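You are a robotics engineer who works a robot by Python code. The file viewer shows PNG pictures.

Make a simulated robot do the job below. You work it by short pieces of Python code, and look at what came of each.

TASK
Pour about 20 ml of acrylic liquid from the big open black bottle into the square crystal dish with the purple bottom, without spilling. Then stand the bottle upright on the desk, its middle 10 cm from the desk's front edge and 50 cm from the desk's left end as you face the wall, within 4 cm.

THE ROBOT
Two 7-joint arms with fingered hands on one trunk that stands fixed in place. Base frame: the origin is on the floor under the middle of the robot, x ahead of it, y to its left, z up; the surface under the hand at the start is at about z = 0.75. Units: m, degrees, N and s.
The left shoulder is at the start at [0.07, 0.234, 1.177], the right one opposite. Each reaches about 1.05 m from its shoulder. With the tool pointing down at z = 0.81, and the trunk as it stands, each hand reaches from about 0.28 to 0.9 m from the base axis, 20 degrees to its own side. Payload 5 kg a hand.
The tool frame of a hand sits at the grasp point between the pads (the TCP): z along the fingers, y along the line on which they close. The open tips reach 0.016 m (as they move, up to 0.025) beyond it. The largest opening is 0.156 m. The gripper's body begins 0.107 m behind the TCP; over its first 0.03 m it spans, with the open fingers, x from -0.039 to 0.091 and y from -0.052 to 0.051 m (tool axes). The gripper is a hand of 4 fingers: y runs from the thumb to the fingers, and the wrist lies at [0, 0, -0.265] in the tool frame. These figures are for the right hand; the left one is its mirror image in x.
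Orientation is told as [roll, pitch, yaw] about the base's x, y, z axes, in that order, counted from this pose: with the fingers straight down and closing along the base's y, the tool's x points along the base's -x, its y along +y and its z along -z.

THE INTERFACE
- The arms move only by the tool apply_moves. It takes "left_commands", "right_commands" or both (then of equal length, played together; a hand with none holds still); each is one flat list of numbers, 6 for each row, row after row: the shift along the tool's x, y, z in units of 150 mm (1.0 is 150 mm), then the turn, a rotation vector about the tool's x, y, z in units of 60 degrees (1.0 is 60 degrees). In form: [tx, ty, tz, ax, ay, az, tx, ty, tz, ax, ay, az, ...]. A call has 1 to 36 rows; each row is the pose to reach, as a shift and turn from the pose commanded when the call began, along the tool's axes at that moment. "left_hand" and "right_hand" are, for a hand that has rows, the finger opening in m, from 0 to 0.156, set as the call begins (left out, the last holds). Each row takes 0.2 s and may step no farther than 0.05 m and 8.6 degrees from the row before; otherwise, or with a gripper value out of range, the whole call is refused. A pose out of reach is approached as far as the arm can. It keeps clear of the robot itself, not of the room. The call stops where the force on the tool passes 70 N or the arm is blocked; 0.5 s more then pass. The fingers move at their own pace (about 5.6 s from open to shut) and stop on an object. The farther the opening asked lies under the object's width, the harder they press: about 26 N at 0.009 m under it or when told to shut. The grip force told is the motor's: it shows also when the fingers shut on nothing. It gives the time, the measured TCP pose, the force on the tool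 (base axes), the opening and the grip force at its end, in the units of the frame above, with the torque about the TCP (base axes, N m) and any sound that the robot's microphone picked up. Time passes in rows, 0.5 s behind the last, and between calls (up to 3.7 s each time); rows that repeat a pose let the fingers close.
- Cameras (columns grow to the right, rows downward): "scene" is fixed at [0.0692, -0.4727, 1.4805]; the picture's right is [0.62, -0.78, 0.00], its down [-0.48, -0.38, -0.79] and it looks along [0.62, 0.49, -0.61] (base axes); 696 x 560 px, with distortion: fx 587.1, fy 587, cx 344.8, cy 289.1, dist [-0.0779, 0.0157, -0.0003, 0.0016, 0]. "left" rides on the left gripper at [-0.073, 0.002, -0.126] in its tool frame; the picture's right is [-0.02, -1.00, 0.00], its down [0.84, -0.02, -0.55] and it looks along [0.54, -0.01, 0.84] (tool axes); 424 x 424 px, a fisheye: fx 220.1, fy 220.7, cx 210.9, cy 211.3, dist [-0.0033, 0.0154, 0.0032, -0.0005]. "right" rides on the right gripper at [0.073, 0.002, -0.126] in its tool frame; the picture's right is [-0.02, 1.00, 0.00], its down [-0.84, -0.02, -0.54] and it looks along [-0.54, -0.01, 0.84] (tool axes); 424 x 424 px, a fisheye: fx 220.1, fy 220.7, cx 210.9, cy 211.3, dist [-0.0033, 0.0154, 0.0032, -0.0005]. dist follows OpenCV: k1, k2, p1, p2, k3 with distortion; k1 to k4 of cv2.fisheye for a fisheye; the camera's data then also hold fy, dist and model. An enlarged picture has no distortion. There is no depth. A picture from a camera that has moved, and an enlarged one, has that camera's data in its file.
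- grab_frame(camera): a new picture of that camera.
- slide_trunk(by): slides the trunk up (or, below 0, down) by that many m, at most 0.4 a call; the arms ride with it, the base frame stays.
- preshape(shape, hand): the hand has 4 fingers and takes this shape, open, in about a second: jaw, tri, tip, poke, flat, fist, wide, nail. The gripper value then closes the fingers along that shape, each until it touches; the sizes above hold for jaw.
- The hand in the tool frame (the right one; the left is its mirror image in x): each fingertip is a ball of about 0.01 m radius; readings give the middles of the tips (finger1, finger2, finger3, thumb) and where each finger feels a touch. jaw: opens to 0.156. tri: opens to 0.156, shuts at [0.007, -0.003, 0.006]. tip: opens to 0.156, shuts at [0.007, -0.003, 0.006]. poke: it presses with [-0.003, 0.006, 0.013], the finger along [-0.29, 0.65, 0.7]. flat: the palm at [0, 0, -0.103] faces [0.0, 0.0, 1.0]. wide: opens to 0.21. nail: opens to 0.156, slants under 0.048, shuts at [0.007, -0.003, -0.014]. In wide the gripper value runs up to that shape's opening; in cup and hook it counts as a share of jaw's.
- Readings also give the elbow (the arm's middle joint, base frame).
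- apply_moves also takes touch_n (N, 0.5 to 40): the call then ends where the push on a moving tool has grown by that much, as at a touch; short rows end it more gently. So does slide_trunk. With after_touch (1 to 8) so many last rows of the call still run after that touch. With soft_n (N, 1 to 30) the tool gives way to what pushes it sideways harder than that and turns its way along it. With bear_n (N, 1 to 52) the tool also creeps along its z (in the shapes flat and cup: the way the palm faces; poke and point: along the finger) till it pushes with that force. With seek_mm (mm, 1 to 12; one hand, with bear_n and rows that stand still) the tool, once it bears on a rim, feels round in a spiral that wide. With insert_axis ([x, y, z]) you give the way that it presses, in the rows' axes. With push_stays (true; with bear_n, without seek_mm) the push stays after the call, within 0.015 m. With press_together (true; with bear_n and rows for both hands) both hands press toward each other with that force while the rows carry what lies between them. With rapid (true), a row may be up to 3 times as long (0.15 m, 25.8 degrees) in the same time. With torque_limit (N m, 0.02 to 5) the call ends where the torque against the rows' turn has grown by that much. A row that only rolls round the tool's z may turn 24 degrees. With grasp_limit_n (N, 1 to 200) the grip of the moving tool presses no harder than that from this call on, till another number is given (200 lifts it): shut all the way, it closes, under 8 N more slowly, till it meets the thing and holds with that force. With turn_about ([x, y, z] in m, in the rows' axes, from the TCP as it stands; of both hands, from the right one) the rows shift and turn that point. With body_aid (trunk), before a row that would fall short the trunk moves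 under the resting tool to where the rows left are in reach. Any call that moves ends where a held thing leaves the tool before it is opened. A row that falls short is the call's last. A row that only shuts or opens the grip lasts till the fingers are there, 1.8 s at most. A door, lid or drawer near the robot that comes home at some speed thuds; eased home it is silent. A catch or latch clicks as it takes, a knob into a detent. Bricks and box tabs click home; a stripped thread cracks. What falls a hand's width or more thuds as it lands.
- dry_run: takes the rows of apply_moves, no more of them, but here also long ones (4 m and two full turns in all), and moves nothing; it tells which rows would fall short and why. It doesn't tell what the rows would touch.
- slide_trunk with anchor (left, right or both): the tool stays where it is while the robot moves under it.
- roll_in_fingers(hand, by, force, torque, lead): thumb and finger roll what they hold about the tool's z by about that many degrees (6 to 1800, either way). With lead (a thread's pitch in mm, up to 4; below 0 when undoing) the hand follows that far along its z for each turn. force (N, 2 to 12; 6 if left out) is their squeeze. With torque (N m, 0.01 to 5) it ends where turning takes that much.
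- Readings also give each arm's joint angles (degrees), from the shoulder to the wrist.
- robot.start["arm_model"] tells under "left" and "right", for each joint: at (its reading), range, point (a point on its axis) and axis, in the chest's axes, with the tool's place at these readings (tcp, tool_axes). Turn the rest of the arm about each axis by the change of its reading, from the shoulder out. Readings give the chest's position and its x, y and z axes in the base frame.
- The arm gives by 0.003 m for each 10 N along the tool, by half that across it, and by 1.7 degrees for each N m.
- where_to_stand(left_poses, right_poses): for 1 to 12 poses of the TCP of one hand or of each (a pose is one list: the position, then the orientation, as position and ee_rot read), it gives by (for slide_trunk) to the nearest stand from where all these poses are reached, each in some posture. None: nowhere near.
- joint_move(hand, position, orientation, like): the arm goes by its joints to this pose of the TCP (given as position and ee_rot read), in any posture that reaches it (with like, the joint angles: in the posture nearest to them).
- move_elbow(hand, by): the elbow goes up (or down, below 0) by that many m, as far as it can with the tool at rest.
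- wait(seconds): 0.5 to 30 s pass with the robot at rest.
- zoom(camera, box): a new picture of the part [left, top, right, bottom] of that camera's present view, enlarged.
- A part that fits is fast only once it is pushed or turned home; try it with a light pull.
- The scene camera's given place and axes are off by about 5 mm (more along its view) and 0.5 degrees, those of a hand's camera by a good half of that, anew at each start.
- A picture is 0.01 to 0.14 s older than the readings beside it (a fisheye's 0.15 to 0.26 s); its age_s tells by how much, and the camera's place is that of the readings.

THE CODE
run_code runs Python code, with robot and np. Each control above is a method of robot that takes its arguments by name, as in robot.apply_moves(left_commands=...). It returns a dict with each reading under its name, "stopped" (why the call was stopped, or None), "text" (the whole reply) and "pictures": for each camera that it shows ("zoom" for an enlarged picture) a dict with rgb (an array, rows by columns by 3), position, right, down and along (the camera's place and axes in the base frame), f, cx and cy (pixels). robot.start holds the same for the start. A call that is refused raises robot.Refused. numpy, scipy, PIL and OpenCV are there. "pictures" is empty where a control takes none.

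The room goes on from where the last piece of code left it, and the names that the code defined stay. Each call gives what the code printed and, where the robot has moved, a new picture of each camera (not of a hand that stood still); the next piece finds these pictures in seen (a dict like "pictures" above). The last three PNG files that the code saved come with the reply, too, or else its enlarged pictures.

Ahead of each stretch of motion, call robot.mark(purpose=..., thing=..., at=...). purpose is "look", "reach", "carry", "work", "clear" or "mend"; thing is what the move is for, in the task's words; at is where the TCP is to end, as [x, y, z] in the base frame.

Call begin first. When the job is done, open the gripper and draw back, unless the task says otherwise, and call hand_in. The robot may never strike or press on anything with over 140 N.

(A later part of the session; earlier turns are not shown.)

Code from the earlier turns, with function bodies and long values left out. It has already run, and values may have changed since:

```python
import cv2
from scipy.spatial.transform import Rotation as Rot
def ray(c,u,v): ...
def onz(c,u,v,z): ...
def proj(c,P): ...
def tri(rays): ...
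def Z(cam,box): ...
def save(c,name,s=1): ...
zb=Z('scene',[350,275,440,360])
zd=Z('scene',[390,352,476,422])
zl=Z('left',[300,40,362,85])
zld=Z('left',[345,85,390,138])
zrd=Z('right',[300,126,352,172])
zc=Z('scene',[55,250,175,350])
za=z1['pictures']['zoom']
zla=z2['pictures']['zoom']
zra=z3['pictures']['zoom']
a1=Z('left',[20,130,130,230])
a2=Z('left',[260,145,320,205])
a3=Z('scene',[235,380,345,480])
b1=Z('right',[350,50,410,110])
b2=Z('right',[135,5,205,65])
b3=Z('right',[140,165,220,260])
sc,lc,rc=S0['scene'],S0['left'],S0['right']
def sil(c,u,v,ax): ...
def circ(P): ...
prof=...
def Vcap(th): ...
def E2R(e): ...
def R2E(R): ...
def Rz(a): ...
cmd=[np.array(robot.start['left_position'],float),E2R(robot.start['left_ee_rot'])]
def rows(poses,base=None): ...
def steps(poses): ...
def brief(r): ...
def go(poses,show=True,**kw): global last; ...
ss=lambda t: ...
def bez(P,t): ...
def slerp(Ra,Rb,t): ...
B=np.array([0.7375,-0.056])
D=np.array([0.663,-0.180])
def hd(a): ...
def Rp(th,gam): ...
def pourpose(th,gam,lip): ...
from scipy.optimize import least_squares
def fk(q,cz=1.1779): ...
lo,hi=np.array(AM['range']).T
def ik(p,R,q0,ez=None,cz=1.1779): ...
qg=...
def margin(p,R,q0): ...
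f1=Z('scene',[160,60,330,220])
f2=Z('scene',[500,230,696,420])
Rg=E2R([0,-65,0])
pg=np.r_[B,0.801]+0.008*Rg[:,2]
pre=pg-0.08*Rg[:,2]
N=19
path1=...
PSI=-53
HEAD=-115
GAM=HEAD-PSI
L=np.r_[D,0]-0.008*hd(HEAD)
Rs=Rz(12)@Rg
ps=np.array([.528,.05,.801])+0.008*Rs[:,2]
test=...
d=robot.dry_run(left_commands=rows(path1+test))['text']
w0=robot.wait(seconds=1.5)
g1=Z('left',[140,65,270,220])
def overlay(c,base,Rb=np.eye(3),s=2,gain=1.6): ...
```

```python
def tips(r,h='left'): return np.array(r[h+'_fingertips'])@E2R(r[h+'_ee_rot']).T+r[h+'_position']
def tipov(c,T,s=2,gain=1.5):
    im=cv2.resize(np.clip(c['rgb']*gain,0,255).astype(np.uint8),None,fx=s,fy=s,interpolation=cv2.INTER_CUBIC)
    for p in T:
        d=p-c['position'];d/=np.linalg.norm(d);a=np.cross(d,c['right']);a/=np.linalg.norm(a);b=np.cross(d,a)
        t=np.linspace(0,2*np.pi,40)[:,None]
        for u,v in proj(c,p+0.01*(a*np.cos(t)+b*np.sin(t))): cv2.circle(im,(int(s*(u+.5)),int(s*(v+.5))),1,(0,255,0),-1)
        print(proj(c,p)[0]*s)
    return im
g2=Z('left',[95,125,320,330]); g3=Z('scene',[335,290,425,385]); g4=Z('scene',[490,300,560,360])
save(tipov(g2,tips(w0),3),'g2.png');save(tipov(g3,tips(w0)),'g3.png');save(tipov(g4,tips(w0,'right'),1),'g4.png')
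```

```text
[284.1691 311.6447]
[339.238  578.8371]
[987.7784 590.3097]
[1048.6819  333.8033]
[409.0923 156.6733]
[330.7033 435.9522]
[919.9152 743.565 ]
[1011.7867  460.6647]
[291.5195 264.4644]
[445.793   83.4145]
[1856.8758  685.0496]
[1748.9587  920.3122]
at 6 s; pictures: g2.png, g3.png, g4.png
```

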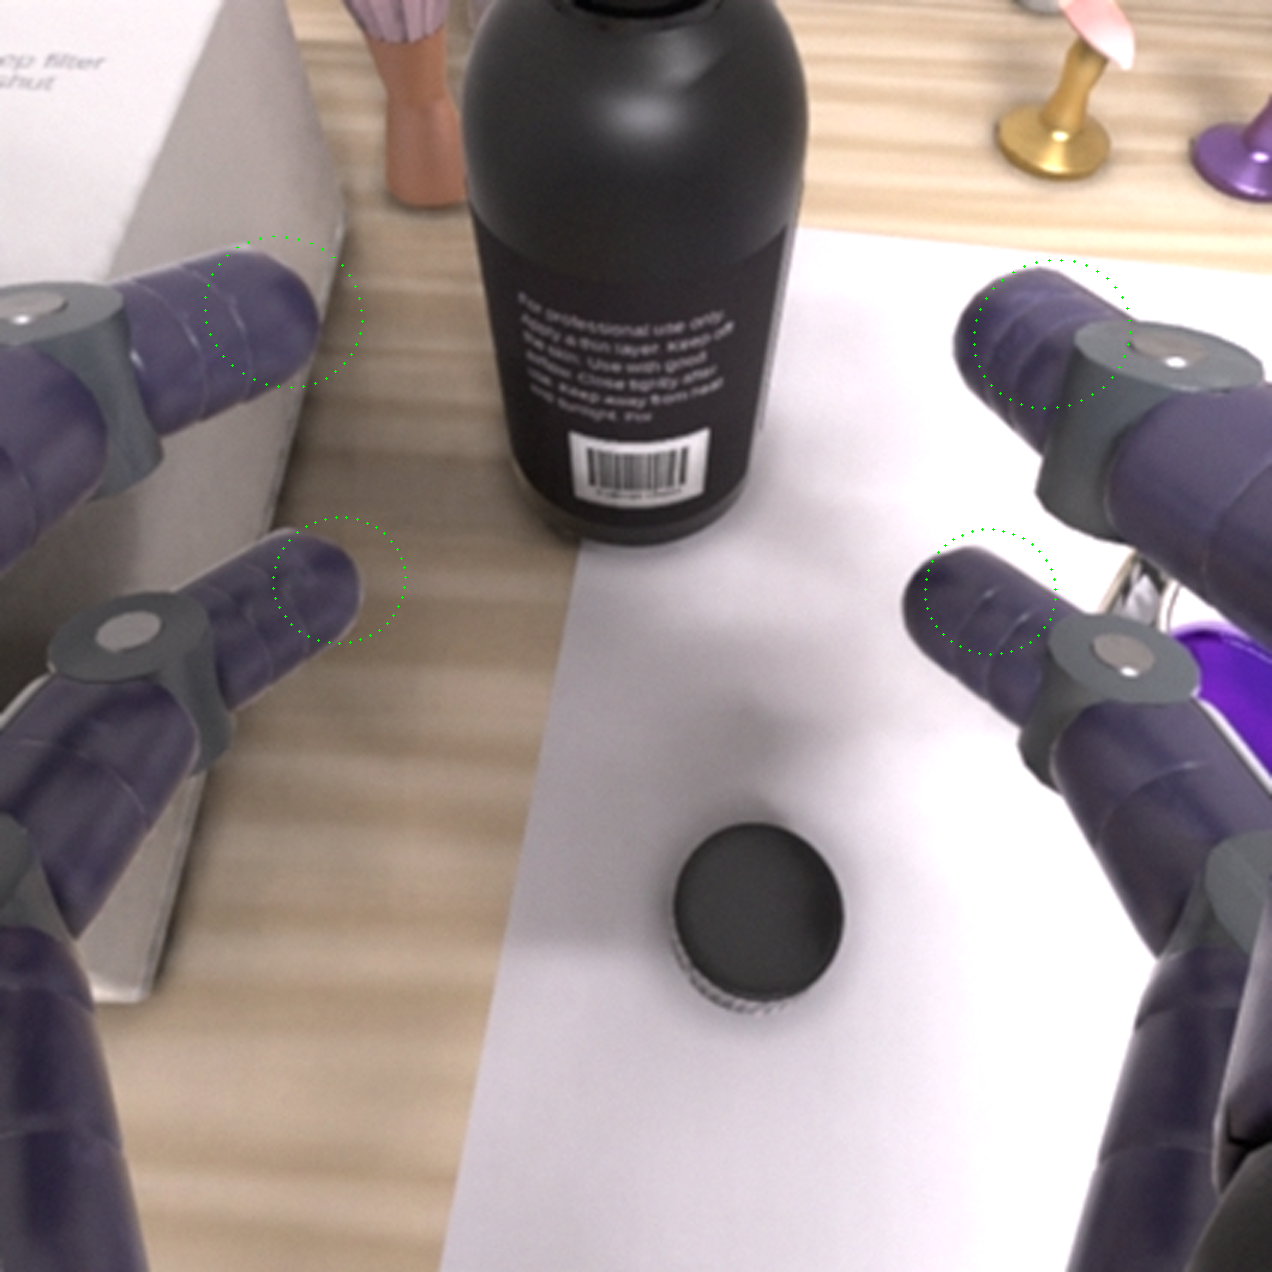

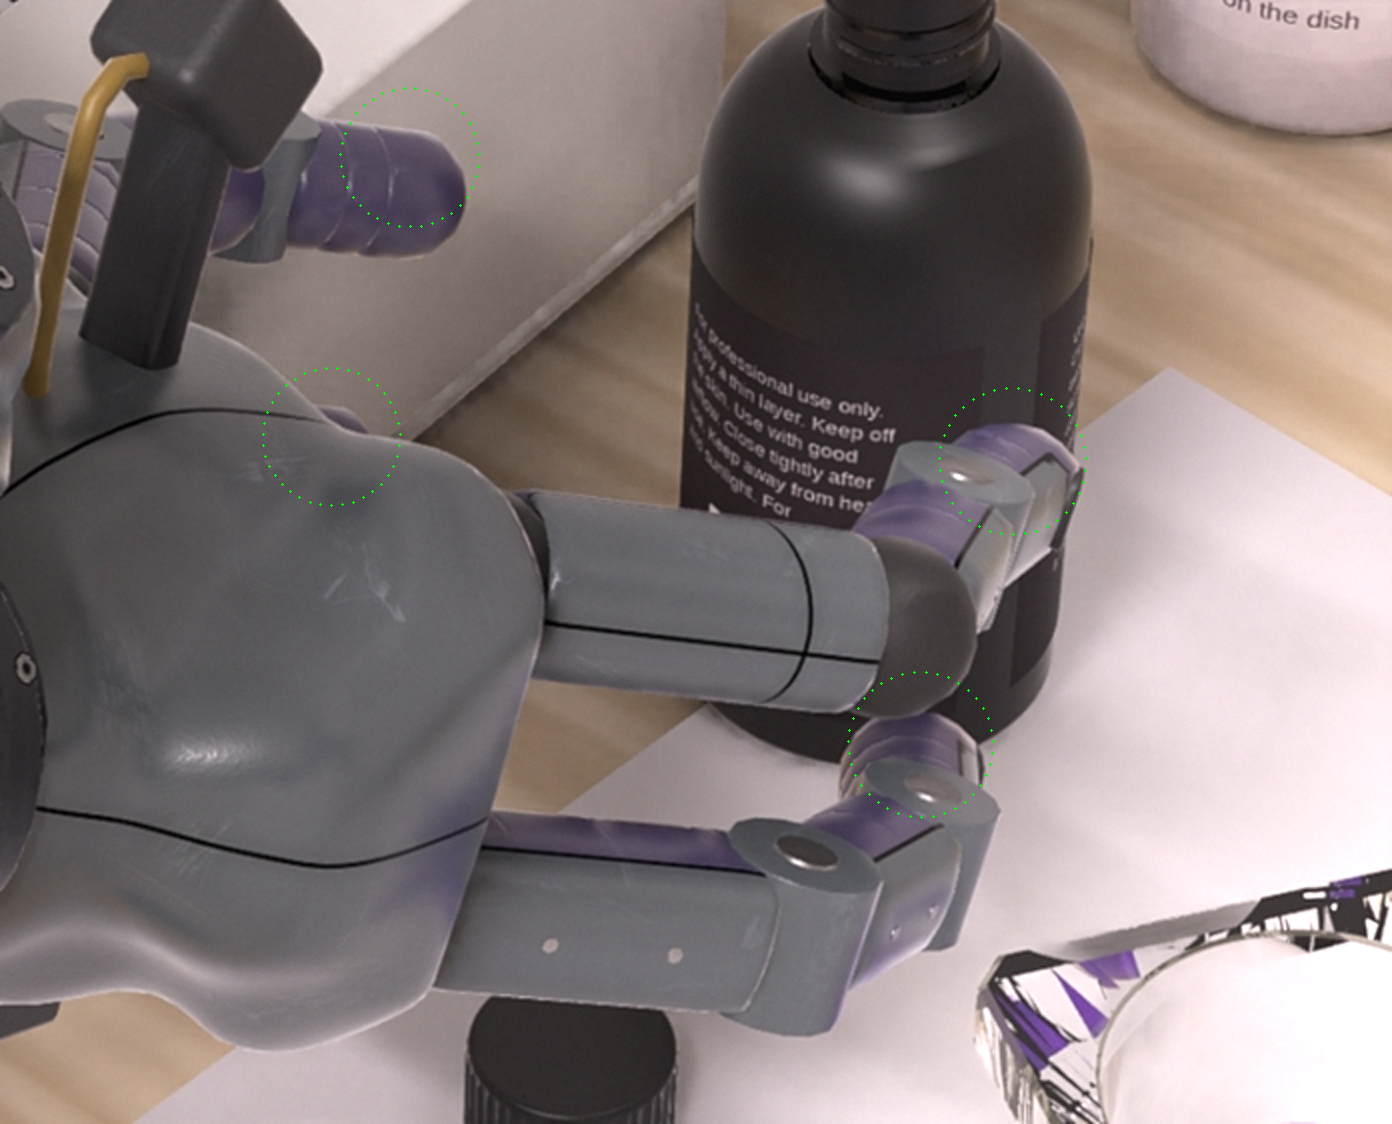

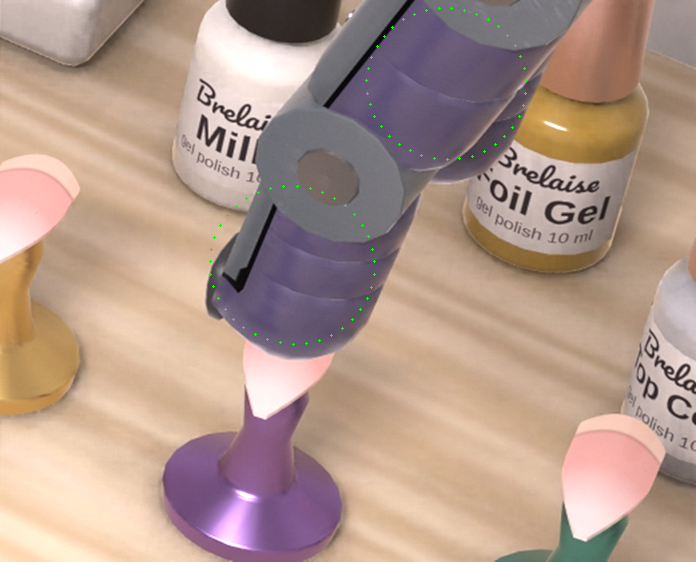

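```python
def corr(c,x):
    M=np.stack([c['right'],c['down'],c['along']],1); c2=dict(c)
    c2['position']=c['position']+M@x[:3]; M2=M@Rot.from_rotvec(x[3:]).as_matrix()
    c2['right'],c2['down'],c2['along']=M2.T; return c2
def px(u,v,s): return ((u+.5)/s-.5,(v+.5)/s-.5)
obs={ 'mouth':[(0,zb,370,69),(1,zl,*px(617,392,2)),(2,zra,290,332),(1,g1,*px(437,122,2))],
 'pBL':[(0,zb,515,305),(1,zl,*px(335,9,2))],
 'cap':[(0,za,187,413),(1,zla,66,377),(2,zra,209,152),(1,g2,*px(759,912,3)),(0,g3,*px(572,1048,2))],
 'pFL':[(0,a3,348,201),(1,a2,*px(313,417,2)),(2,b1,*px(347,691,2))],
 'pBR':[(0,sc,*px(1299,912,2)),(2,b3,*px(292,302,2))],
 'pFR':[(1,lc,*px(1015,497,2.5)),(2,b2,*px(461,470,2))],
 'dish':[(0,zd,*proj(zd,[.6615,-.1798,.79])[0]),(1,zld,*proj(zld,[.6618,-.1806,.79])[0]),(2,zrd,*proj(zrd,[.6678,-.1797,.79])[0])],
 'floor':[(0,zd,*proj(zd,[.662,-.1789,.758])[0]),(1,zld,*proj(zld,[.6618,-.1807,.758])[0]),(2,zrd,*proj(zrd,[.668,-.1789,.758])[0])]}
T=tips(w0);TR=tips(w0,'right')
known=[(1,g2,*px(246,322,3),T[0]),(1,g2,*px(301,592,3),T[1]),(1,g2,*px(963,605,3),T[2]),(1,g2,*px(1028,340,3),T[3]),(0,g3,*px(400,191,2),T[0]),(0,g3,*px(911,783,2),T[2]),(0,g3,*px(1008,494,2),T[3]),(0,g4,295,280,TR[0]),(0,g4,445,105,TR[1])]
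names=list(obs)
P0=np.array([tri([ray(c,u,v) for k,c,u,v in obs[n]])[0] for n in names])
sig=np.r_[[.004,.004,.007],[np.radians(.4)]*3,[.003]*3,[np.radians(.25)]*3,[.003]*3,[np.radians(.25)]*3]
def res(x):
    out=list(x[:18]/sig);P=x[18:].reshape(-1,3)
    for n,p in zip(names,P):
        for k,c,u,v in obs[n]:
            o,d=ray(corr(c,x[6*k:6*k+6]),u,v); out+=list(np.cross(p-o,d)/(0.002 if n in('pFR','pBR') else 0.001))
    for k,c,u,v,p in known:
        o,d=ray(corr(c,x[6*k:6*k+6]),u,v); out+=list(np.cross(p-o,d)/0.0012)
    zs=P[[names.index(n) for n in ('pBL','pFL','pBR','pFR')],2]; out+=list((zs-zs.mean())/.0005)
    return np.array(out)
s=least_squares(res,np.r_[np.zeros(18),P0.ravel()],x_scale=0.001); X=s.x[:18].reshape(3,6)
print(X, s.cost)
for n,p in zip(names,s.x[18:].reshape(-1,3)): print(n,p)
CI={'scene':0,'left':1,'right':2}
def ZC(cam,box): return corr(Z(cam,box),X[CI[cam]])
zt=s.x[18:].reshape(-1,3)[1,2]
print('corner',onz(corr(zc,X[0]),47,274,zt),onz(corr(zc,X[0]),565,0,zt),onz(corr(a1,X[1]),81,0,zt),onz(corr(a1,X[1]),175,201,zt),'front',onz(corr(a2,X[1]),0,362,zt),onz(corr(b1,X[2]),423,254,zt))
```

```text
[[-0.0014  0.0006  0.0007  0.0055  0.0025  0.0023]
 [ 0.0041 -0.0018  0.0031  0.0009  0.0022  0.    ]
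 [ 0.0014 -0.0012 -0.0017  0.0027  0.0034 -0.    ]] 7.105205817182904
mouth [ 0.7367 -0.0562  0.8864]
pBL [ 0.8204 -0.059   0.7531]
cap [ 0.629  -0.0795  0.7673]
pFL [ 0.495  -0.0214  0.7532]
pBR [ 0.7698 -0.5017  0.7532]
pFR [ 0.4455 -0.4643  0.7531]
dish [ 0.663  -0.1791  0.7948]
floor [ 0.6629 -0.1786  0.7639]
corner [0.4285 0.545  0.7531] [0.6554 0.5455 0.7531] [0.657  0.5443 0.7531] [0.5013 0.5458 0.7531] front [0.4285 0.0265 0.7531] [0.4308 0.1828 0.7531]
at 6 s; pictures: none, as the robot has not moved
```

```python
B=np.array([0.7367,-0.0562]); D=np.array([0.663,-0.179]); ZT=0.7525; ZR=0.7945
pg=np.r_[B+[0.001,0.001],0.804]+0.008*Rg[:,2]
p0=cmd[0].copy()
robot.mark(purpose='reach',thing='big open black bottle',at=[float(x) for x in pg])
r=go([(p0+(pg-p0)*ss(t),Rg) for t in np.arange(1,8)/7])
if not r['stopped'] and np.linalg.norm(r['left_force'])<3:
    r=go([(pg,Rg)]*5,left_hand=0.04,grasp_limit_n=15)
    rg=r
    h1=ZC('scene',[345,270,440,370]); h2=ZC('left',[110,40,310,300])
    save(overlay(h1,np.r_[B,ZT]),'h1.png');save(overlay(h2,np.r_[B,ZT]),'h2.png')
```

```text
stopped None
clock: 7.6
left_position: [0.7432, -0.0572, 0.8009]
left_ee_rot: [0.1, -64.7, 0.2]
left_force: [0.0, 0.2, 0.7]
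left_ft_torque: [-0.02, 0.02, 0.03]
left_opening: 0.0844
left_grasp_force: 0.2
left_shape: jaw
left_fingertips: [[-0.0223, 0.0527, 0.0064], [0.0219, 0.0516, 0.0057], [0.0218, -0.0521, 0.0061], [-0.0217, -0.0518, 0.0064]]
left_joint angles: [89.4, 12.6, -116.4, 90.2, -162.1, 69.0, 20.3]
left_elbow: [0.4205, 0.2824, 1.1603]
left joints allow a turn about the tool's z of: [220.0, -150.0]
trunk travel left (down, up): [-0.563, 0.377]
chest position: [0.0008, -0.0007, 1.1782]
stopped None
clock: 9.6
left_position: [0.7435, -0.0571, 0.801]
left_ee_rot: [0.1, -64.5, 0.0]
left_force: [0.1, 0.6, 1.6]
left_mean force: [0.13, 0.17, 0.4]
left_ft_torque: [-0.01, 0.06, 0.0]
left_opening: 0.0476
left_grasp_force: 14.8
left_shape: jaw
left_fingertips: [[-0.0226, 0.0286, 0.0049], [0.0225, 0.0353, 0.006], [0.0218, -0.0348, 0.0064], [-0.0212, -0.0291, 0.0059]]
left_touch: [[-0.0197, 0.0226, 0.0007], [0.0224, 0.0276, 0.0048], [0.0219, -0.0287, 0.0067], [-0.0213, -0.0252, -0.003]]
left_joint angles: [89.5, 12.7, -116.4, 90.2, -162.0, 68.8, 20.2]
left_elbow: [0.4205, 0.2824, 1.1603]
left joints allow a turn about the tool's z of: [220.0, -150.0]
trunk travel left (down, up): [-0.563, 0.377]
chest position: [0.0008, -0.0007, 1.1782]
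at 10 s; pictures: scene, left, h1.png, h2.png
```

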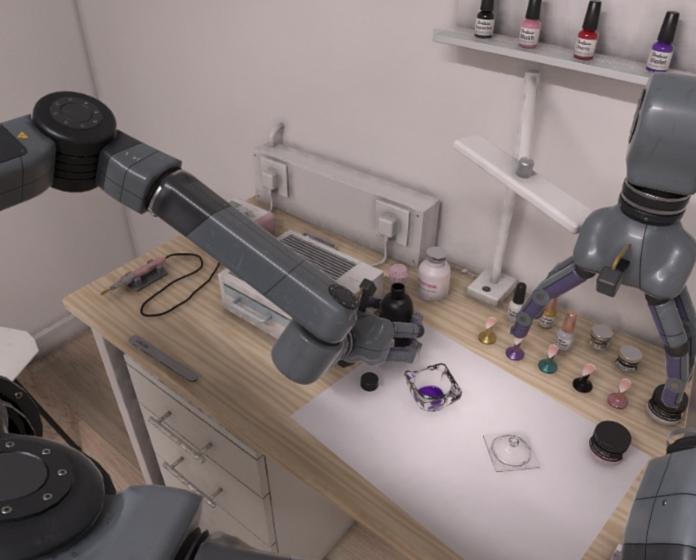

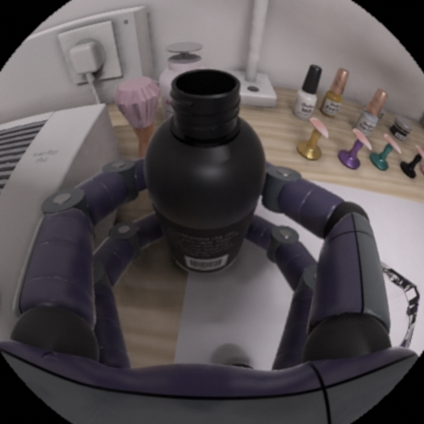

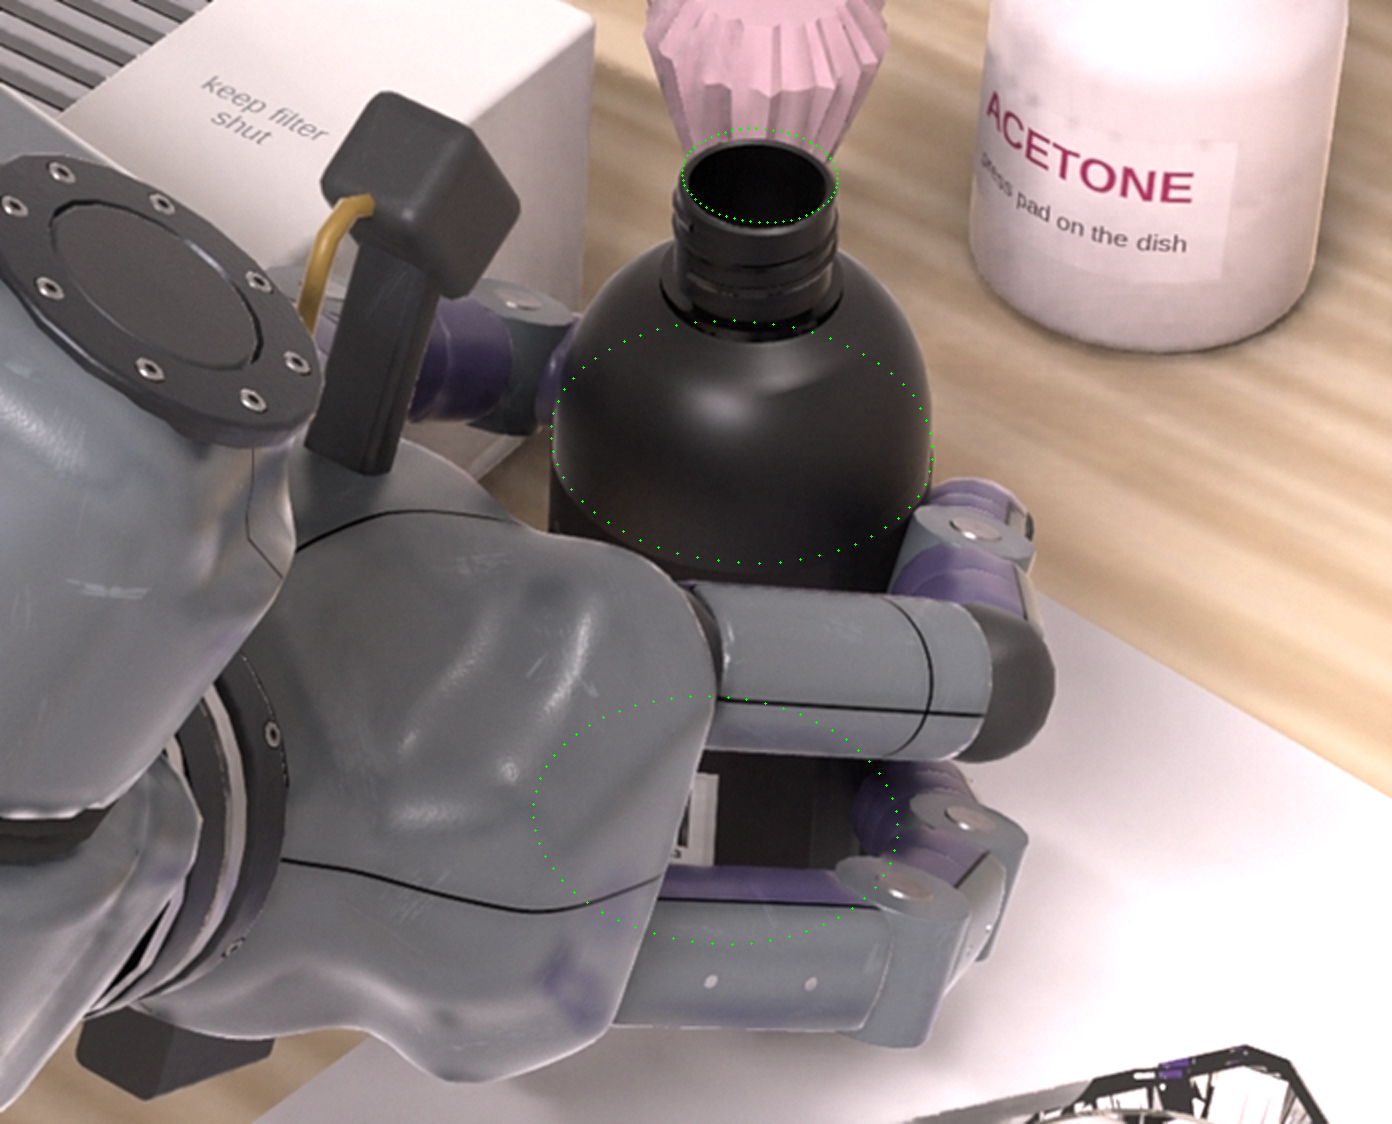

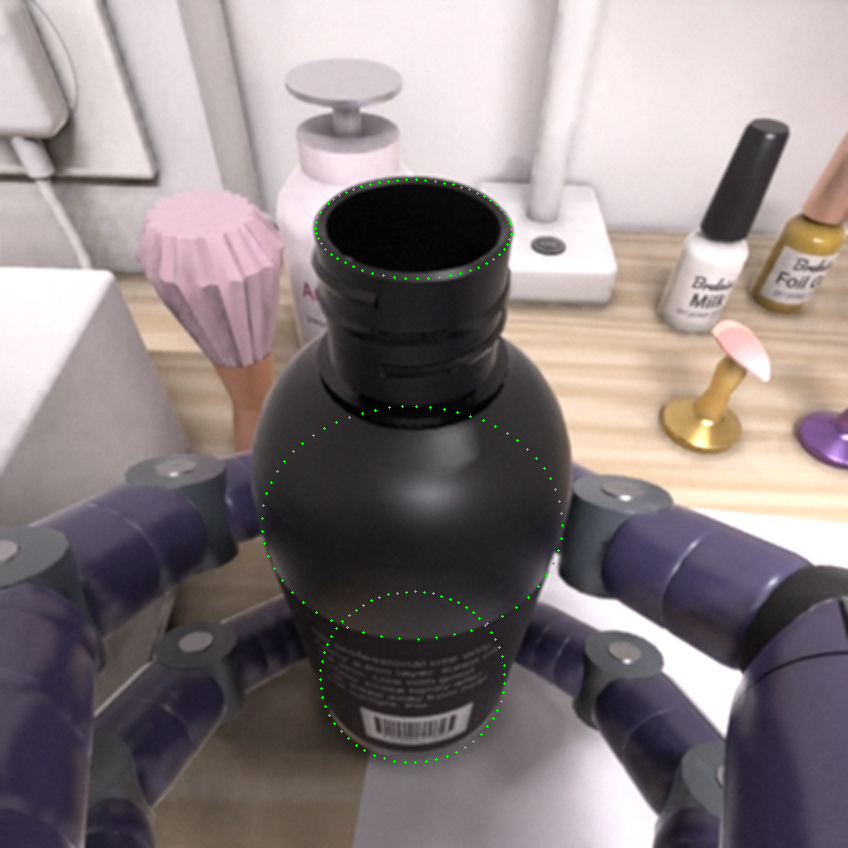

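```python
def pose(r): return np.array(r['left_position']),E2R(r['left_ee_rot'])
pm,Rm=pose(rg)
baseT=Rm.T@(np.r_[B,ZT]-pm); RbT=Rm.T.copy()
def ontoolx(c,u,v,x):
    o,d=ray(c,u,v);o=Rm.T@(o-pm);d=Rm.T@d;return o+d*(x-o[0])/d[0]
print('knuckles',ontoolx(h2,311,246,-.034),ontoolx(h2,312,327,.010),ontoolx(h1,452,443,.008),ontoolx(h1,485,409,.010),baseT)
robot.mark(purpose='carry',thing='big open black bottle',at=[0.707,-0.105,0.825])
r=go([(pg+np.array([-0.004,-0.006,0])*t*t+np.array([0,0,0.03])*ss(t),Rg) for t in np.arange(1,6)/5],show=False)
w1=robot.wait(seconds=2.5);brief(w1)
def bottle(r):
    p,R=pose(r); return p+R@baseT,R@RbT
h1=ZC('scene',[345,255,440,355]); h2=ZC('left',[110,40,310,300])
save(overlay(h1,*bottle(w1)),'h1.png');save(overlay(h2,*bottle(w1)),'h2.png')
```

```text
knuckles [-0.034  -0.0381 -0.0256] [ 0.01   -0.0502 -0.0186] [ 0.008  -0.0665 -0.0655] [ 0.01   -0.0557 -0.0232] [0.0467 0.0009 0.0147]
stopped None
clock: 13.5
left_position: [0.7417, -0.0625, 0.8299]
left_ee_rot: [-0.1, -64.7, 0.1]
left_force: [-0.8, -0.9, -1.6]
left_mean force: [-0.22, -0.11, -1.65]
left_ft_torque: [-0.02, -0.02, 0.01]
left_opening: 0.0473
left_grasp_force: 15.5
left_shape: jaw
left_fingertips: [[-0.022, 0.0271, 0.0033], [0.0217, 0.0348, 0.0064], [0.0218, -0.0348, 0.0064], [-0.022, -0.0284, 0.0045]]
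left_touch: [[-0.0205, 0.0215, 0.0015], [0.0221, 0.028, 0.0049], [0.0215, -0.0278, 0.0068], [-0.02, -0.0223, -0.0024]]
left_joint angles: [91.9, 13.5, -114.8, 92.6, -159.7, 70.1, 18.4]
left_elbow: [0.4193, 0.288, 1.1738]
trunk travel left (down, up): [-0.563, 0.377]
chest position: [0.001, -0.0007, 1.1782]
at 14 s; pictures: scene, left, h1.png, h2.png
```

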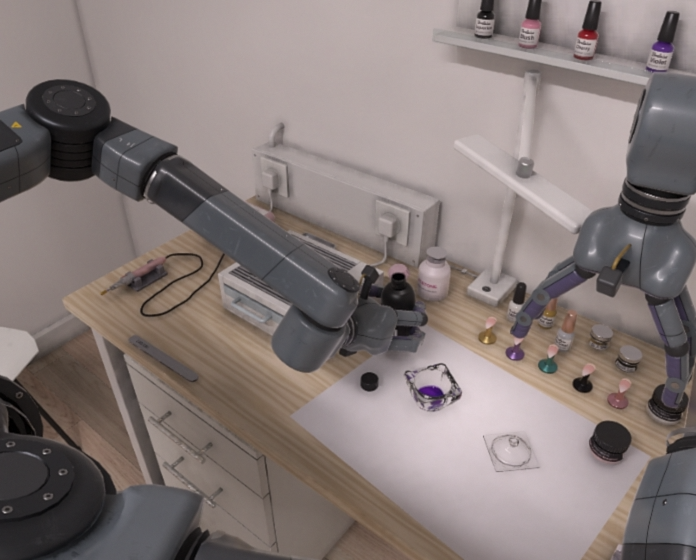

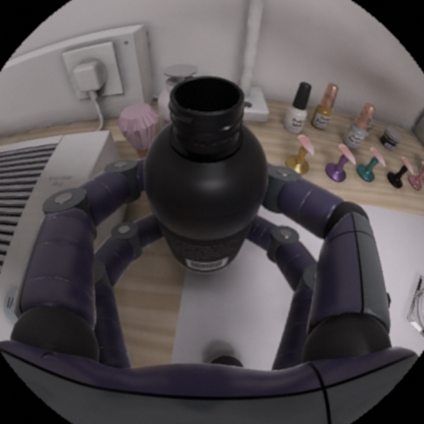

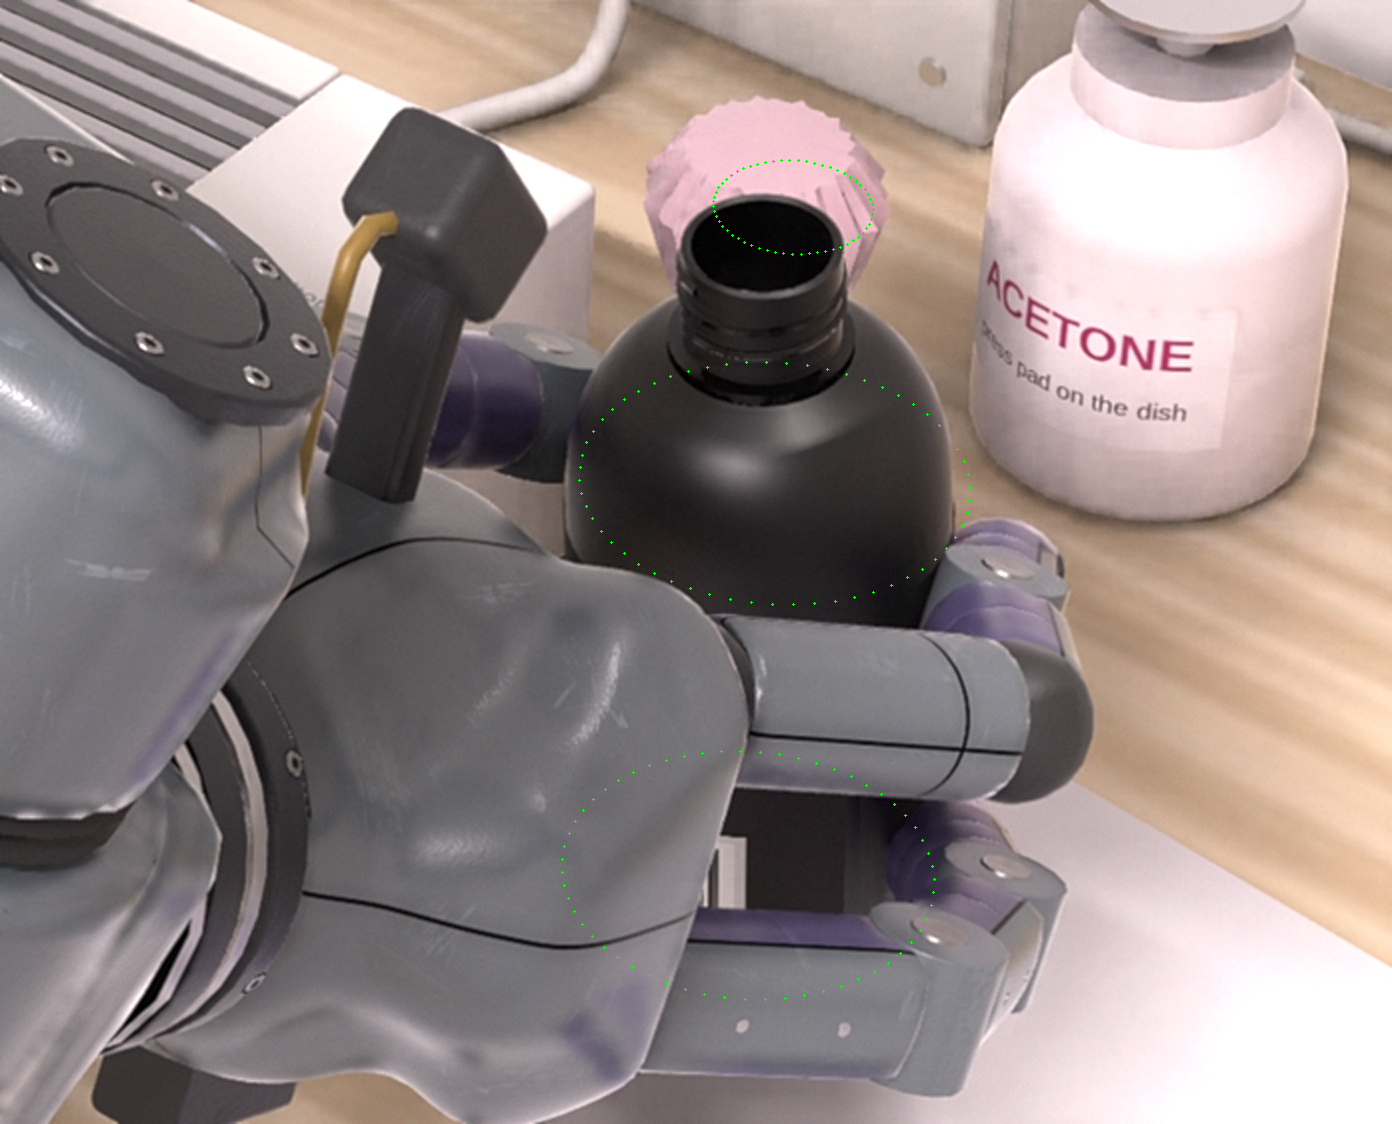

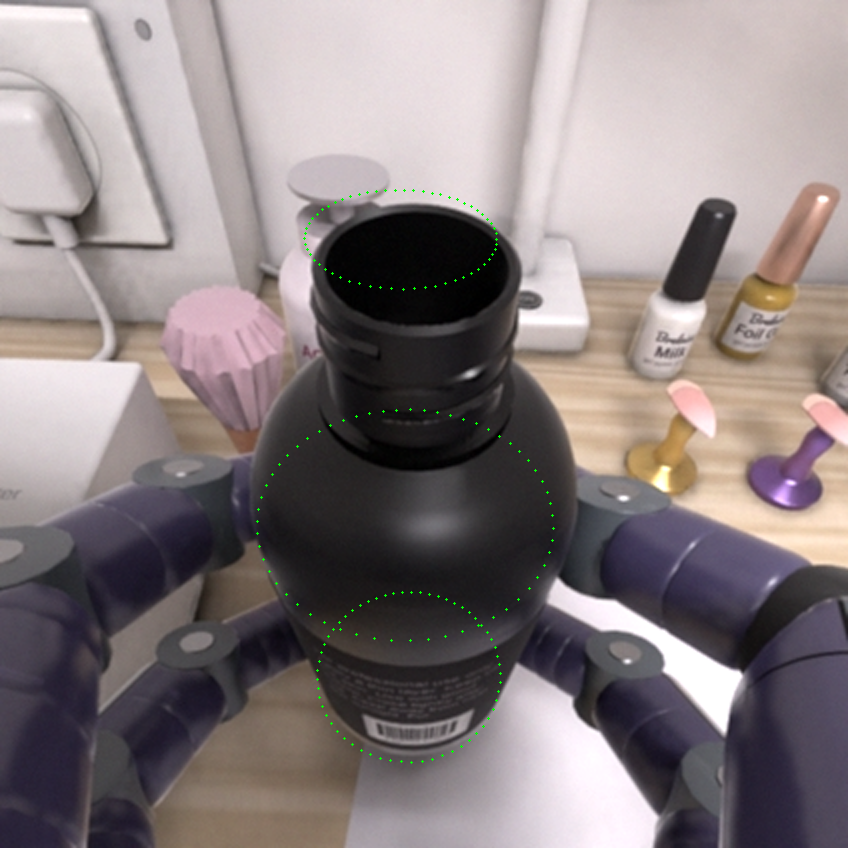

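```python
PH=np.linspace(0,0.114,115); PR=np.interp(PH,[p[0] for p in prof],[p[1] for p in prof])
def fitb(r,rim,silh,x0=None,inner=[]):
    b0,Rb0=bottle(r)
    def mk(x): return b0+x[:3],Rb0@Rot.from_rotvec([x[3],x[4],0]).as_matrix()
    def f(x):
        b,Rb=mk(x);out=[]
        for lst,rad in ((rim,0.0116),(inner,0.0105)):
          for c,u,v in lst:
            t=np.linspace(0,2*np.pi,1500);P=np.c_[rad*np.cos(t),rad*np.sin(t),0*t+0.134]@Rb.T+b
            o,d=ray(c,u,v);k=np.linalg.norm(np.cross(P-o,d),axis=1).min()
            ol,dl=Rb.T@(o-b),Rb.T@d;q=ol+dl*(0.134-ol[2])/dl[2]
            out.append(k*np.sign(np.hypot(*q[:2])-rad)/(0.0003 if c['rgb'].shape[0]==424 else 0.001))
        for c,u,v in silh:
            o,d=ray(c,u,v);o,d=Rb.T@(o-b),Rb.T@d
            q=o+d*((PH-o[2])/d[2])[:,None]; out.append((np.hypot(q[:,0],q[:,1])-PR).min()/0.001)
        return np.r_[out,x[:3]/0.005,x[3:]/0.1]
    s=least_squares(f,np.zeros(5),x_scale=[.001]*3+[.01]*2,diff_step=None); print('fit',s.x[:3],np.degrees(s.x[3:]),s.fun.round(1))
    return mk(s.x)
b,Rb=fitb(w1,[(h2,*px(u,v,2)) for u,v in ((313,266),(521,270),(415,205),(415,333))]+[(h1,*px(u,v,2)) for u,v in ((682,245),(847,250),(762,193),(765,299))],
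  [(h2,*px(u,v,2)) for u,v in ((415,757),(350,735),(480,735),(251,487),(577,490),(300,633),(530,640))]+[(h1,*px(u,v,2)) for u,v in ((565,490),(952,500))])
p,R=pose(w1); print(b,Rb[:,2],'base in tool',R.T@(b-p),'mouth in tool',R.T@(b+0.134*Rb[:,2]-p))
save(overlay(h1,b,Rb),'h1.png');save(overlay(h2,b,Rb),'h2.png')
# creep during the wait?
ia=r['pictures']['left']['rgb'][60:170,150:260];ib=seen['left']['rgb'][60:170,150:260]
save(np.clip(np.hstack([ia,ib])*2.0,0,255).astype(np.uint8),'cmp.png',5);print(r['left_fingertips'])
```

```text
fit [ 0.001  -0.0017  0.0018] [ 0.2338 -4.4475] [-0.5 -0.4  0.1 -1.2  1.2  0.1 -1.5  1.9 -0.7 -0.   0.5  0.2  0.1 -1.3 -0.3  0.6 -1.5  0.2 -0.3  0.4  0.  -0.8]
[ 0.7361 -0.0633  0.7831] [-0.081  -0.0025  0.9967] base in tool [ 0.0447 -0.0008  0.0149] mouth in tool [-0.0714 -0.0012 -0.052 ]
Traceback (most recent call last):
  File "code20", line 25, in <module>
    ia=r['pictures']['left']['rgb'][60:170,150:260];ib=seen['left']['rgb'][60:170,150:260]
       ~~~~~~~~~~~~~^^^^^^^^
KeyError: 'left'
at 14 s; pictures: h1.png, h2.png
```

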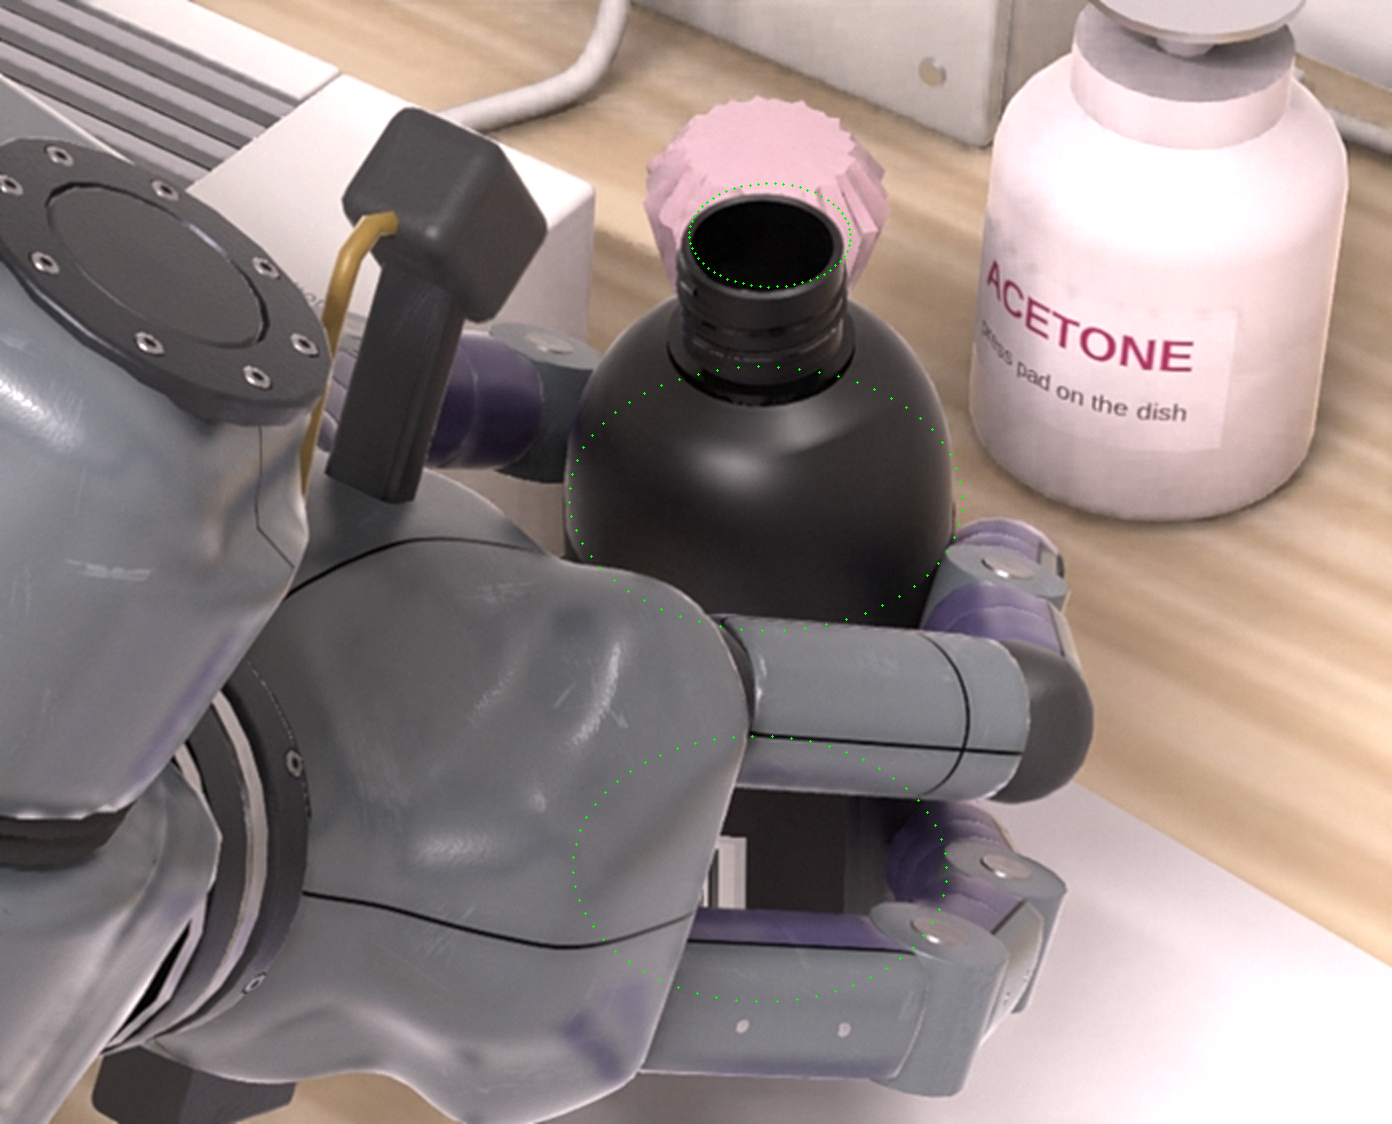

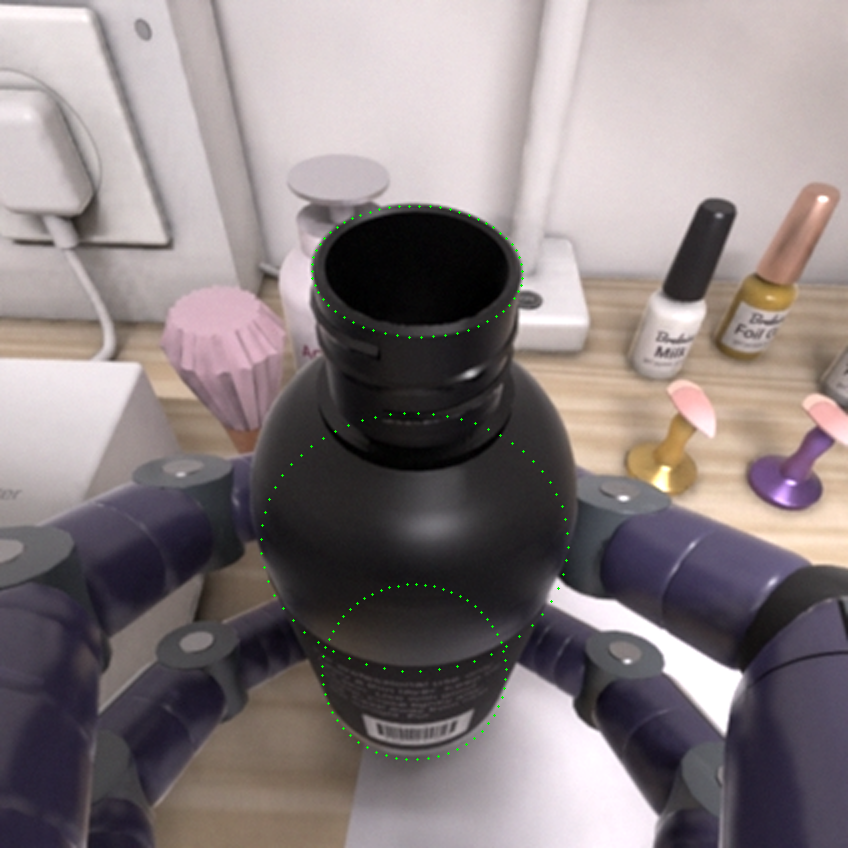

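```python
print(r['left_fingertips'],w1['left_fingertips'])
baseT=R.T@(b-p); RbT=R.T@Rb
PSI=-50;HEAD=-118;GAM=HEAD-PSI
def pourpose(th,gam,lip):
    Rb=Rz(gam)@Rot.from_rotvec(np.radians(th)*hd(PSI+90)).as_matrix()
    b=np.array(lip)-Rb@(0.011*hd(PSI)+[0,0,.134]); R=Rb@RbT.T
    return (b-R@baseT,R)
def lipof(p,R): return p+R@baseT+R@RbT@(0.011*hd(PSI)+[0,0,.134])
SPH=[]
for sx in (-.022,.022):
  for sy in (-1,1):
    ch=np.array([[sx,sy*.033,.006],[sx,sy*.050,-.02],[sx,sy*.066,-.06],[sx,sy*.04,-.11]])
    for a_,b_ in zip(ch,ch[1:]):
        for t in np.linspace(0,1,4): SPH.append(np.r_[a_+(b_-a_)*t,.015])
    SPH.append([sx,sy*.032,-.125,.024])
SPH+=[[-.075,0,-.135,.022],[0,0,-.19,.04],[0,0,-.265,.08],[.05,0,-.14,.025]];SPH=np.array(SPH)
tt=np.linspace(0,2*np.pi,36)
BP=np.vstack([np.c_[r_*np.cos(tt),r_*np.sin(tt),0*tt+h_] for h_,r_ in list(zip(PH[::3],PR[::3]))+[(.124,.0125),(.134,.0116)]])
def boxd(P,c,h,yaw=0):
    q=np.abs((P-c)@Rz(yaw))-h; return np.linalg.norm(np.maximum(q,0),axis=1)+np.minimum(q.max(1),0)
def clear(p,R):
    out=[]
    for P,rad in ((SPH[:,:3]@R.T+p,SPH[:,3]),(BP@(R@RbT).T+p+R@baseT,0)):
        out+=[(P[:,2]-rad).min()-ZT,(boxd(P,np.r_[D,.773],[.036,.036,.0215],55)-rad).min(),(boxd(P,[.715,.146,.79],[.102,.123,.043])-rad).min(),(boxd(P,[.629,-.0795,.76],[.014,.014,.008])-rad).min()]
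    return (np.array(out)*1000).round(0)
L=np.r_[D,0]-0.007*hd(HEAD)
pA,RA=pourpose(70,GAM,L+[0,0,.838]); print(pA,RA[:,2])
p0,Rc=cmd; Ru=pourpose(0,0,[0,0,0])[1]; dR=Rot.from_matrix(Ru.T@Rc).as_rotvec()
N=20;path2=[]
for t in np.arange(1,N+1)/N:
    u=ss(t); R_=pourpose(70*u,GAM*u,[0,0,0])[1]@Rot.from_rotvec(dR*(1-u)).as_matrix()
    p_=p0+(pA-p0)*u+np.array([0,0,.014])*np.sin(np.pi*u)
    path2.append((p_,R_)); print(round(70*u),p_,lipof(p_,R_),clear(p_,R_))
print(steps(path2))
ex=[]
for th,z in ((74,.833),(78,.828),(82,.825),(86,.823)):
    pp=pourpose(th,GAM,L+[0,0,z]);ex.append(pp);print(th,clear(*pp))
print(robot.dry_run(left_commands=rows(path2+ex))['text'])
```

```text
[[-0.022, 0.0271, 0.0033], [0.0225, 0.0353, 0.006], [0.0218, -0.0348, 0.0064], [-0.022, -0.0284, 0.0045]] [[-0.022, 0.0271, 0.0033], [0.0217, 0.0348, 0.0064], [0.0218, -0.0348, 0.0064], [-0.022, -0.0284, 0.0045]]
[ 0.7128 -0.1019  0.8133] [ 0.7168 -0.0656 -0.6942]
1 [ 0.7407 -0.0615  0.8308] [ 0.7313 -0.0717  0.9181] [41. 29.  3. 56. 29. 71. 56. 65.]
2 [ 0.7402 -0.0623  0.8314] [ 0.732  -0.074   0.9186] [41. 29.  4. 59. 30. 71. 56. 64.]
4 [ 0.7392 -0.0637  0.8322] [ 0.7329 -0.0778  0.9192] [41. 29.  5. 64. 31. 70. 55. 63.]
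7 [ 0.738  -0.0654  0.8333] [ 0.7338 -0.0831  0.9198] [41. 29.  9. 63. 32. 69. 55. 61.]
11 [ 0.7366 -0.0676  0.8345] [ 0.7343 -0.0898  0.92  ] [41. 28. 13. 60. 33. 68. 55. 60.]
15 [ 0.7349 -0.07    0.8357] [ 0.7342 -0.0977  0.9196] [41. 28. 19. 57. 33. 67. 54. 59.]
20 [ 0.733  -0.0727  0.8366] [ 0.733  -0.1066  0.9182] [40. 28. 24. 54. 33. 66. 53. 58.]
25 [ 0.7311 -0.0755  0.837 ] [ 0.7306 -0.1162  0.9155] [40. 27. 31. 51. 33. 65. 53. 57.]
30 [ 0.729  -0.0785  0.8369] [ 0.7268 -0.1259  0.9114] [39. 26. 37. 47. 33. 63. 53. 57.]
35 [ 0.7269 -0.0815  0.836 ] [ 0.7217 -0.1354  0.9058] [38. 26. 43. 43. 33. 61. 53. 56.]
40 [ 0.7248 -0.0846  0.8343] [ 0.7154 -0.1442  0.8988] [36. 27. 50. 39. 32. 58. 53. 56.]
45 [ 0.7227 -0.0876  0.8319] [ 0.7082 -0.152   0.8907] [33. 22. 57. 35. 31. 52. 55. 56.]
50 [ 0.7208 -0.0904  0.829 ] [ 0.7006 -0.1584  0.8817] [30. 15. 64. 31. 30. 46. 56. 57.]
55 [ 0.7189 -0.0931  0.8258] [ 0.6929 -0.1635  0.8725] [28.  9. 70. 27. 29. 39. 58. 58.]
59 [ 0.7172 -0.0955  0.8226] [ 0.6856 -0.1672  0.8635] [25.  3. 75. 24. 28. 33. 60. 58.]
63 [ 0.7158 -0.0976  0.8196] [ 0.6792 -0.1698  0.8552] [23. -1. 77. 22. 26. 26. 62. 57.]
66 [ 0.7145 -0.0994  0.817 ] [ 0.6738 -0.1714  0.8482] [21. -3. 77. 19. 25. 21. 64. 55.]
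68 [ 0.7136 -0.1007  0.815 ] [ 0.6697 -0.1723  0.8427] [19. -3. 77. 17. 25. 17. 65. 53.]
69 [ 0.713  -0.1016  0.8137] [ 0.6672 -0.1727  0.8392] [18. -3. 77. 16. 24. 14. 66. 52.]
70 [ 0.7128 -0.1019  0.8133] [ 0.6663 -0.1728  0.838 ] [18. -3. 77. 15. 24. 13. 66. 52.]
(np.float64(0.004552411449585993), np.float64(7.352553956290674))
74 [17. -1. 78. 16. 27. 12. 65. 52.]
78 [16.  1. 76. 17. 31. 10. 64. 52.]
82 [18.  3. 75. 17. 37. 11. 64. 53.]
86 [21.  5. 75. 17. 43. 11. 64. 55.]
every row is in reach
left fingertips at the last pose, as now bent (base frame): [[0.731, -0.128, 0.835], [0.74, -0.087, 0.85], [0.699, -0.069, 0.798], [0.698, -0.114, 0.793]]
at 14 s; pictures: scene
```

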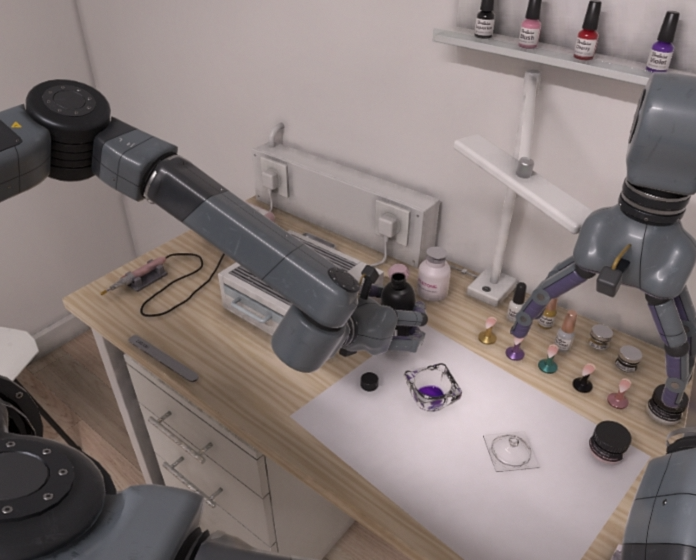

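```python
for PSI,HEAD in ((-50,-118),(-42,-118),(-35,-118),(-35,-110),(-28,-110)):
    GAM=HEAD-PSI;L=np.r_[D,0]-0.008*hd(HEAD)
    for th,z in ((70,.841),(80,.827)):
        pp=pourpose(th,GAM,L+[0,0,z]);print(PSI,HEAD,th,clear(*pp),'wrist',(pp[0]-.265*pp[1][:,2]).round(2),'cam',(pp[0]+pp[1]@[-.073,0,-.126]).round(2),margin(*pp,qg)[:2])
```

```text
-50 -118 70 [21. -2. 78. 18. 27. 16. 65. 54.] wrist [ 0.52 -0.08  1.  ] cam [ 0.62 -0.17  0.9 ] (np.float64(30.0), array([  96.,   12., -113.,   87., -134.,   59.,  -89.]))
-50 -118 80 [18.  3. 75. 17. 34. 11. 63. 53.] wrist [ 0.51 -0.11  0.99] cam [ 0.61 -0.17  0.89] (np.float64(28.0), array([  97.,    7., -116.,   86., -136.,   66.,  -90.]))
-42 -118 70 [21.  1. 75. 24. 27. 16. 65. 54.] wrist [ 0.55 -0.09  1.02] cam [ 0.62 -0.17  0.91] (np.float64(37.0), array([  91.,   14., -106.,   83., -127.,   62., -105.]))
-42 -118 80 [18.  7. 73. 20. 34. 11. 63. 53.] wrist [ 0.53 -0.11  1.01] cam [ 0.62 -0.18  0.89] (np.float64(32.0), array([  93.,    9., -109.,   82., -131.,   68., -104.]))
-35 -118 70 [22.  4. 72. 26. 27. 16. 65. 54.] wrist [ 0.57 -0.09  1.04] cam [ 0.63 -0.17  0.91] (np.float64(37.0), array([  87.,   14., -101.,   79., -122.,   65., -117.]))
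-35 -118 80 [19.  8. 71. 21. 34. 11. 63. 53.] wrist [ 0.55 -0.12  1.02] cam [ 0.62 -0.18  0.9 ] (np.float64(32.0), array([  89.,    9., -104.,   78., -127.,   71., -115.]))
-35 -110 70 [22.  1. 77. 22. 27. 16. 60. 45.] wrist [ 0.56 -0.11  1.04] cam [ 0.63 -0.17  0.91] (np.float64(35.0), array([  88.,   12., -101.,   79., -123.,   70., -108.]))
-35 -110 80 [19.  7. 71. 18. 34. 11. 58. 46.] wrist [ 0.54 -0.14  1.02] cam [ 0.62 -0.18  0.9 ] (np.float64(30.0), array([  89.,    7., -104.,   77., -127.,   77., -108.]))
-28 -110 70 [24.  5. 75. 23. 27. 16. 60. 45.] wrist [ 0.58 -0.11  1.05] cam [ 0.63 -0.17  0.92] (np.float64(35.0), array([  86.,   12.,  -98.,   75., -118.,   73., -118.]))
-28 -110 80 [21.  9. 70. 19. 34. 11. 58. 46.] wrist [ 0.57 -0.14  1.04] cam [ 0.63 -0.19  0.9 ] (np.float64(29.0), array([  87.,    6., -100.,   72., -123.,   79., -117.]))
at 14 s; pictures: none, as the robot has not moved
```

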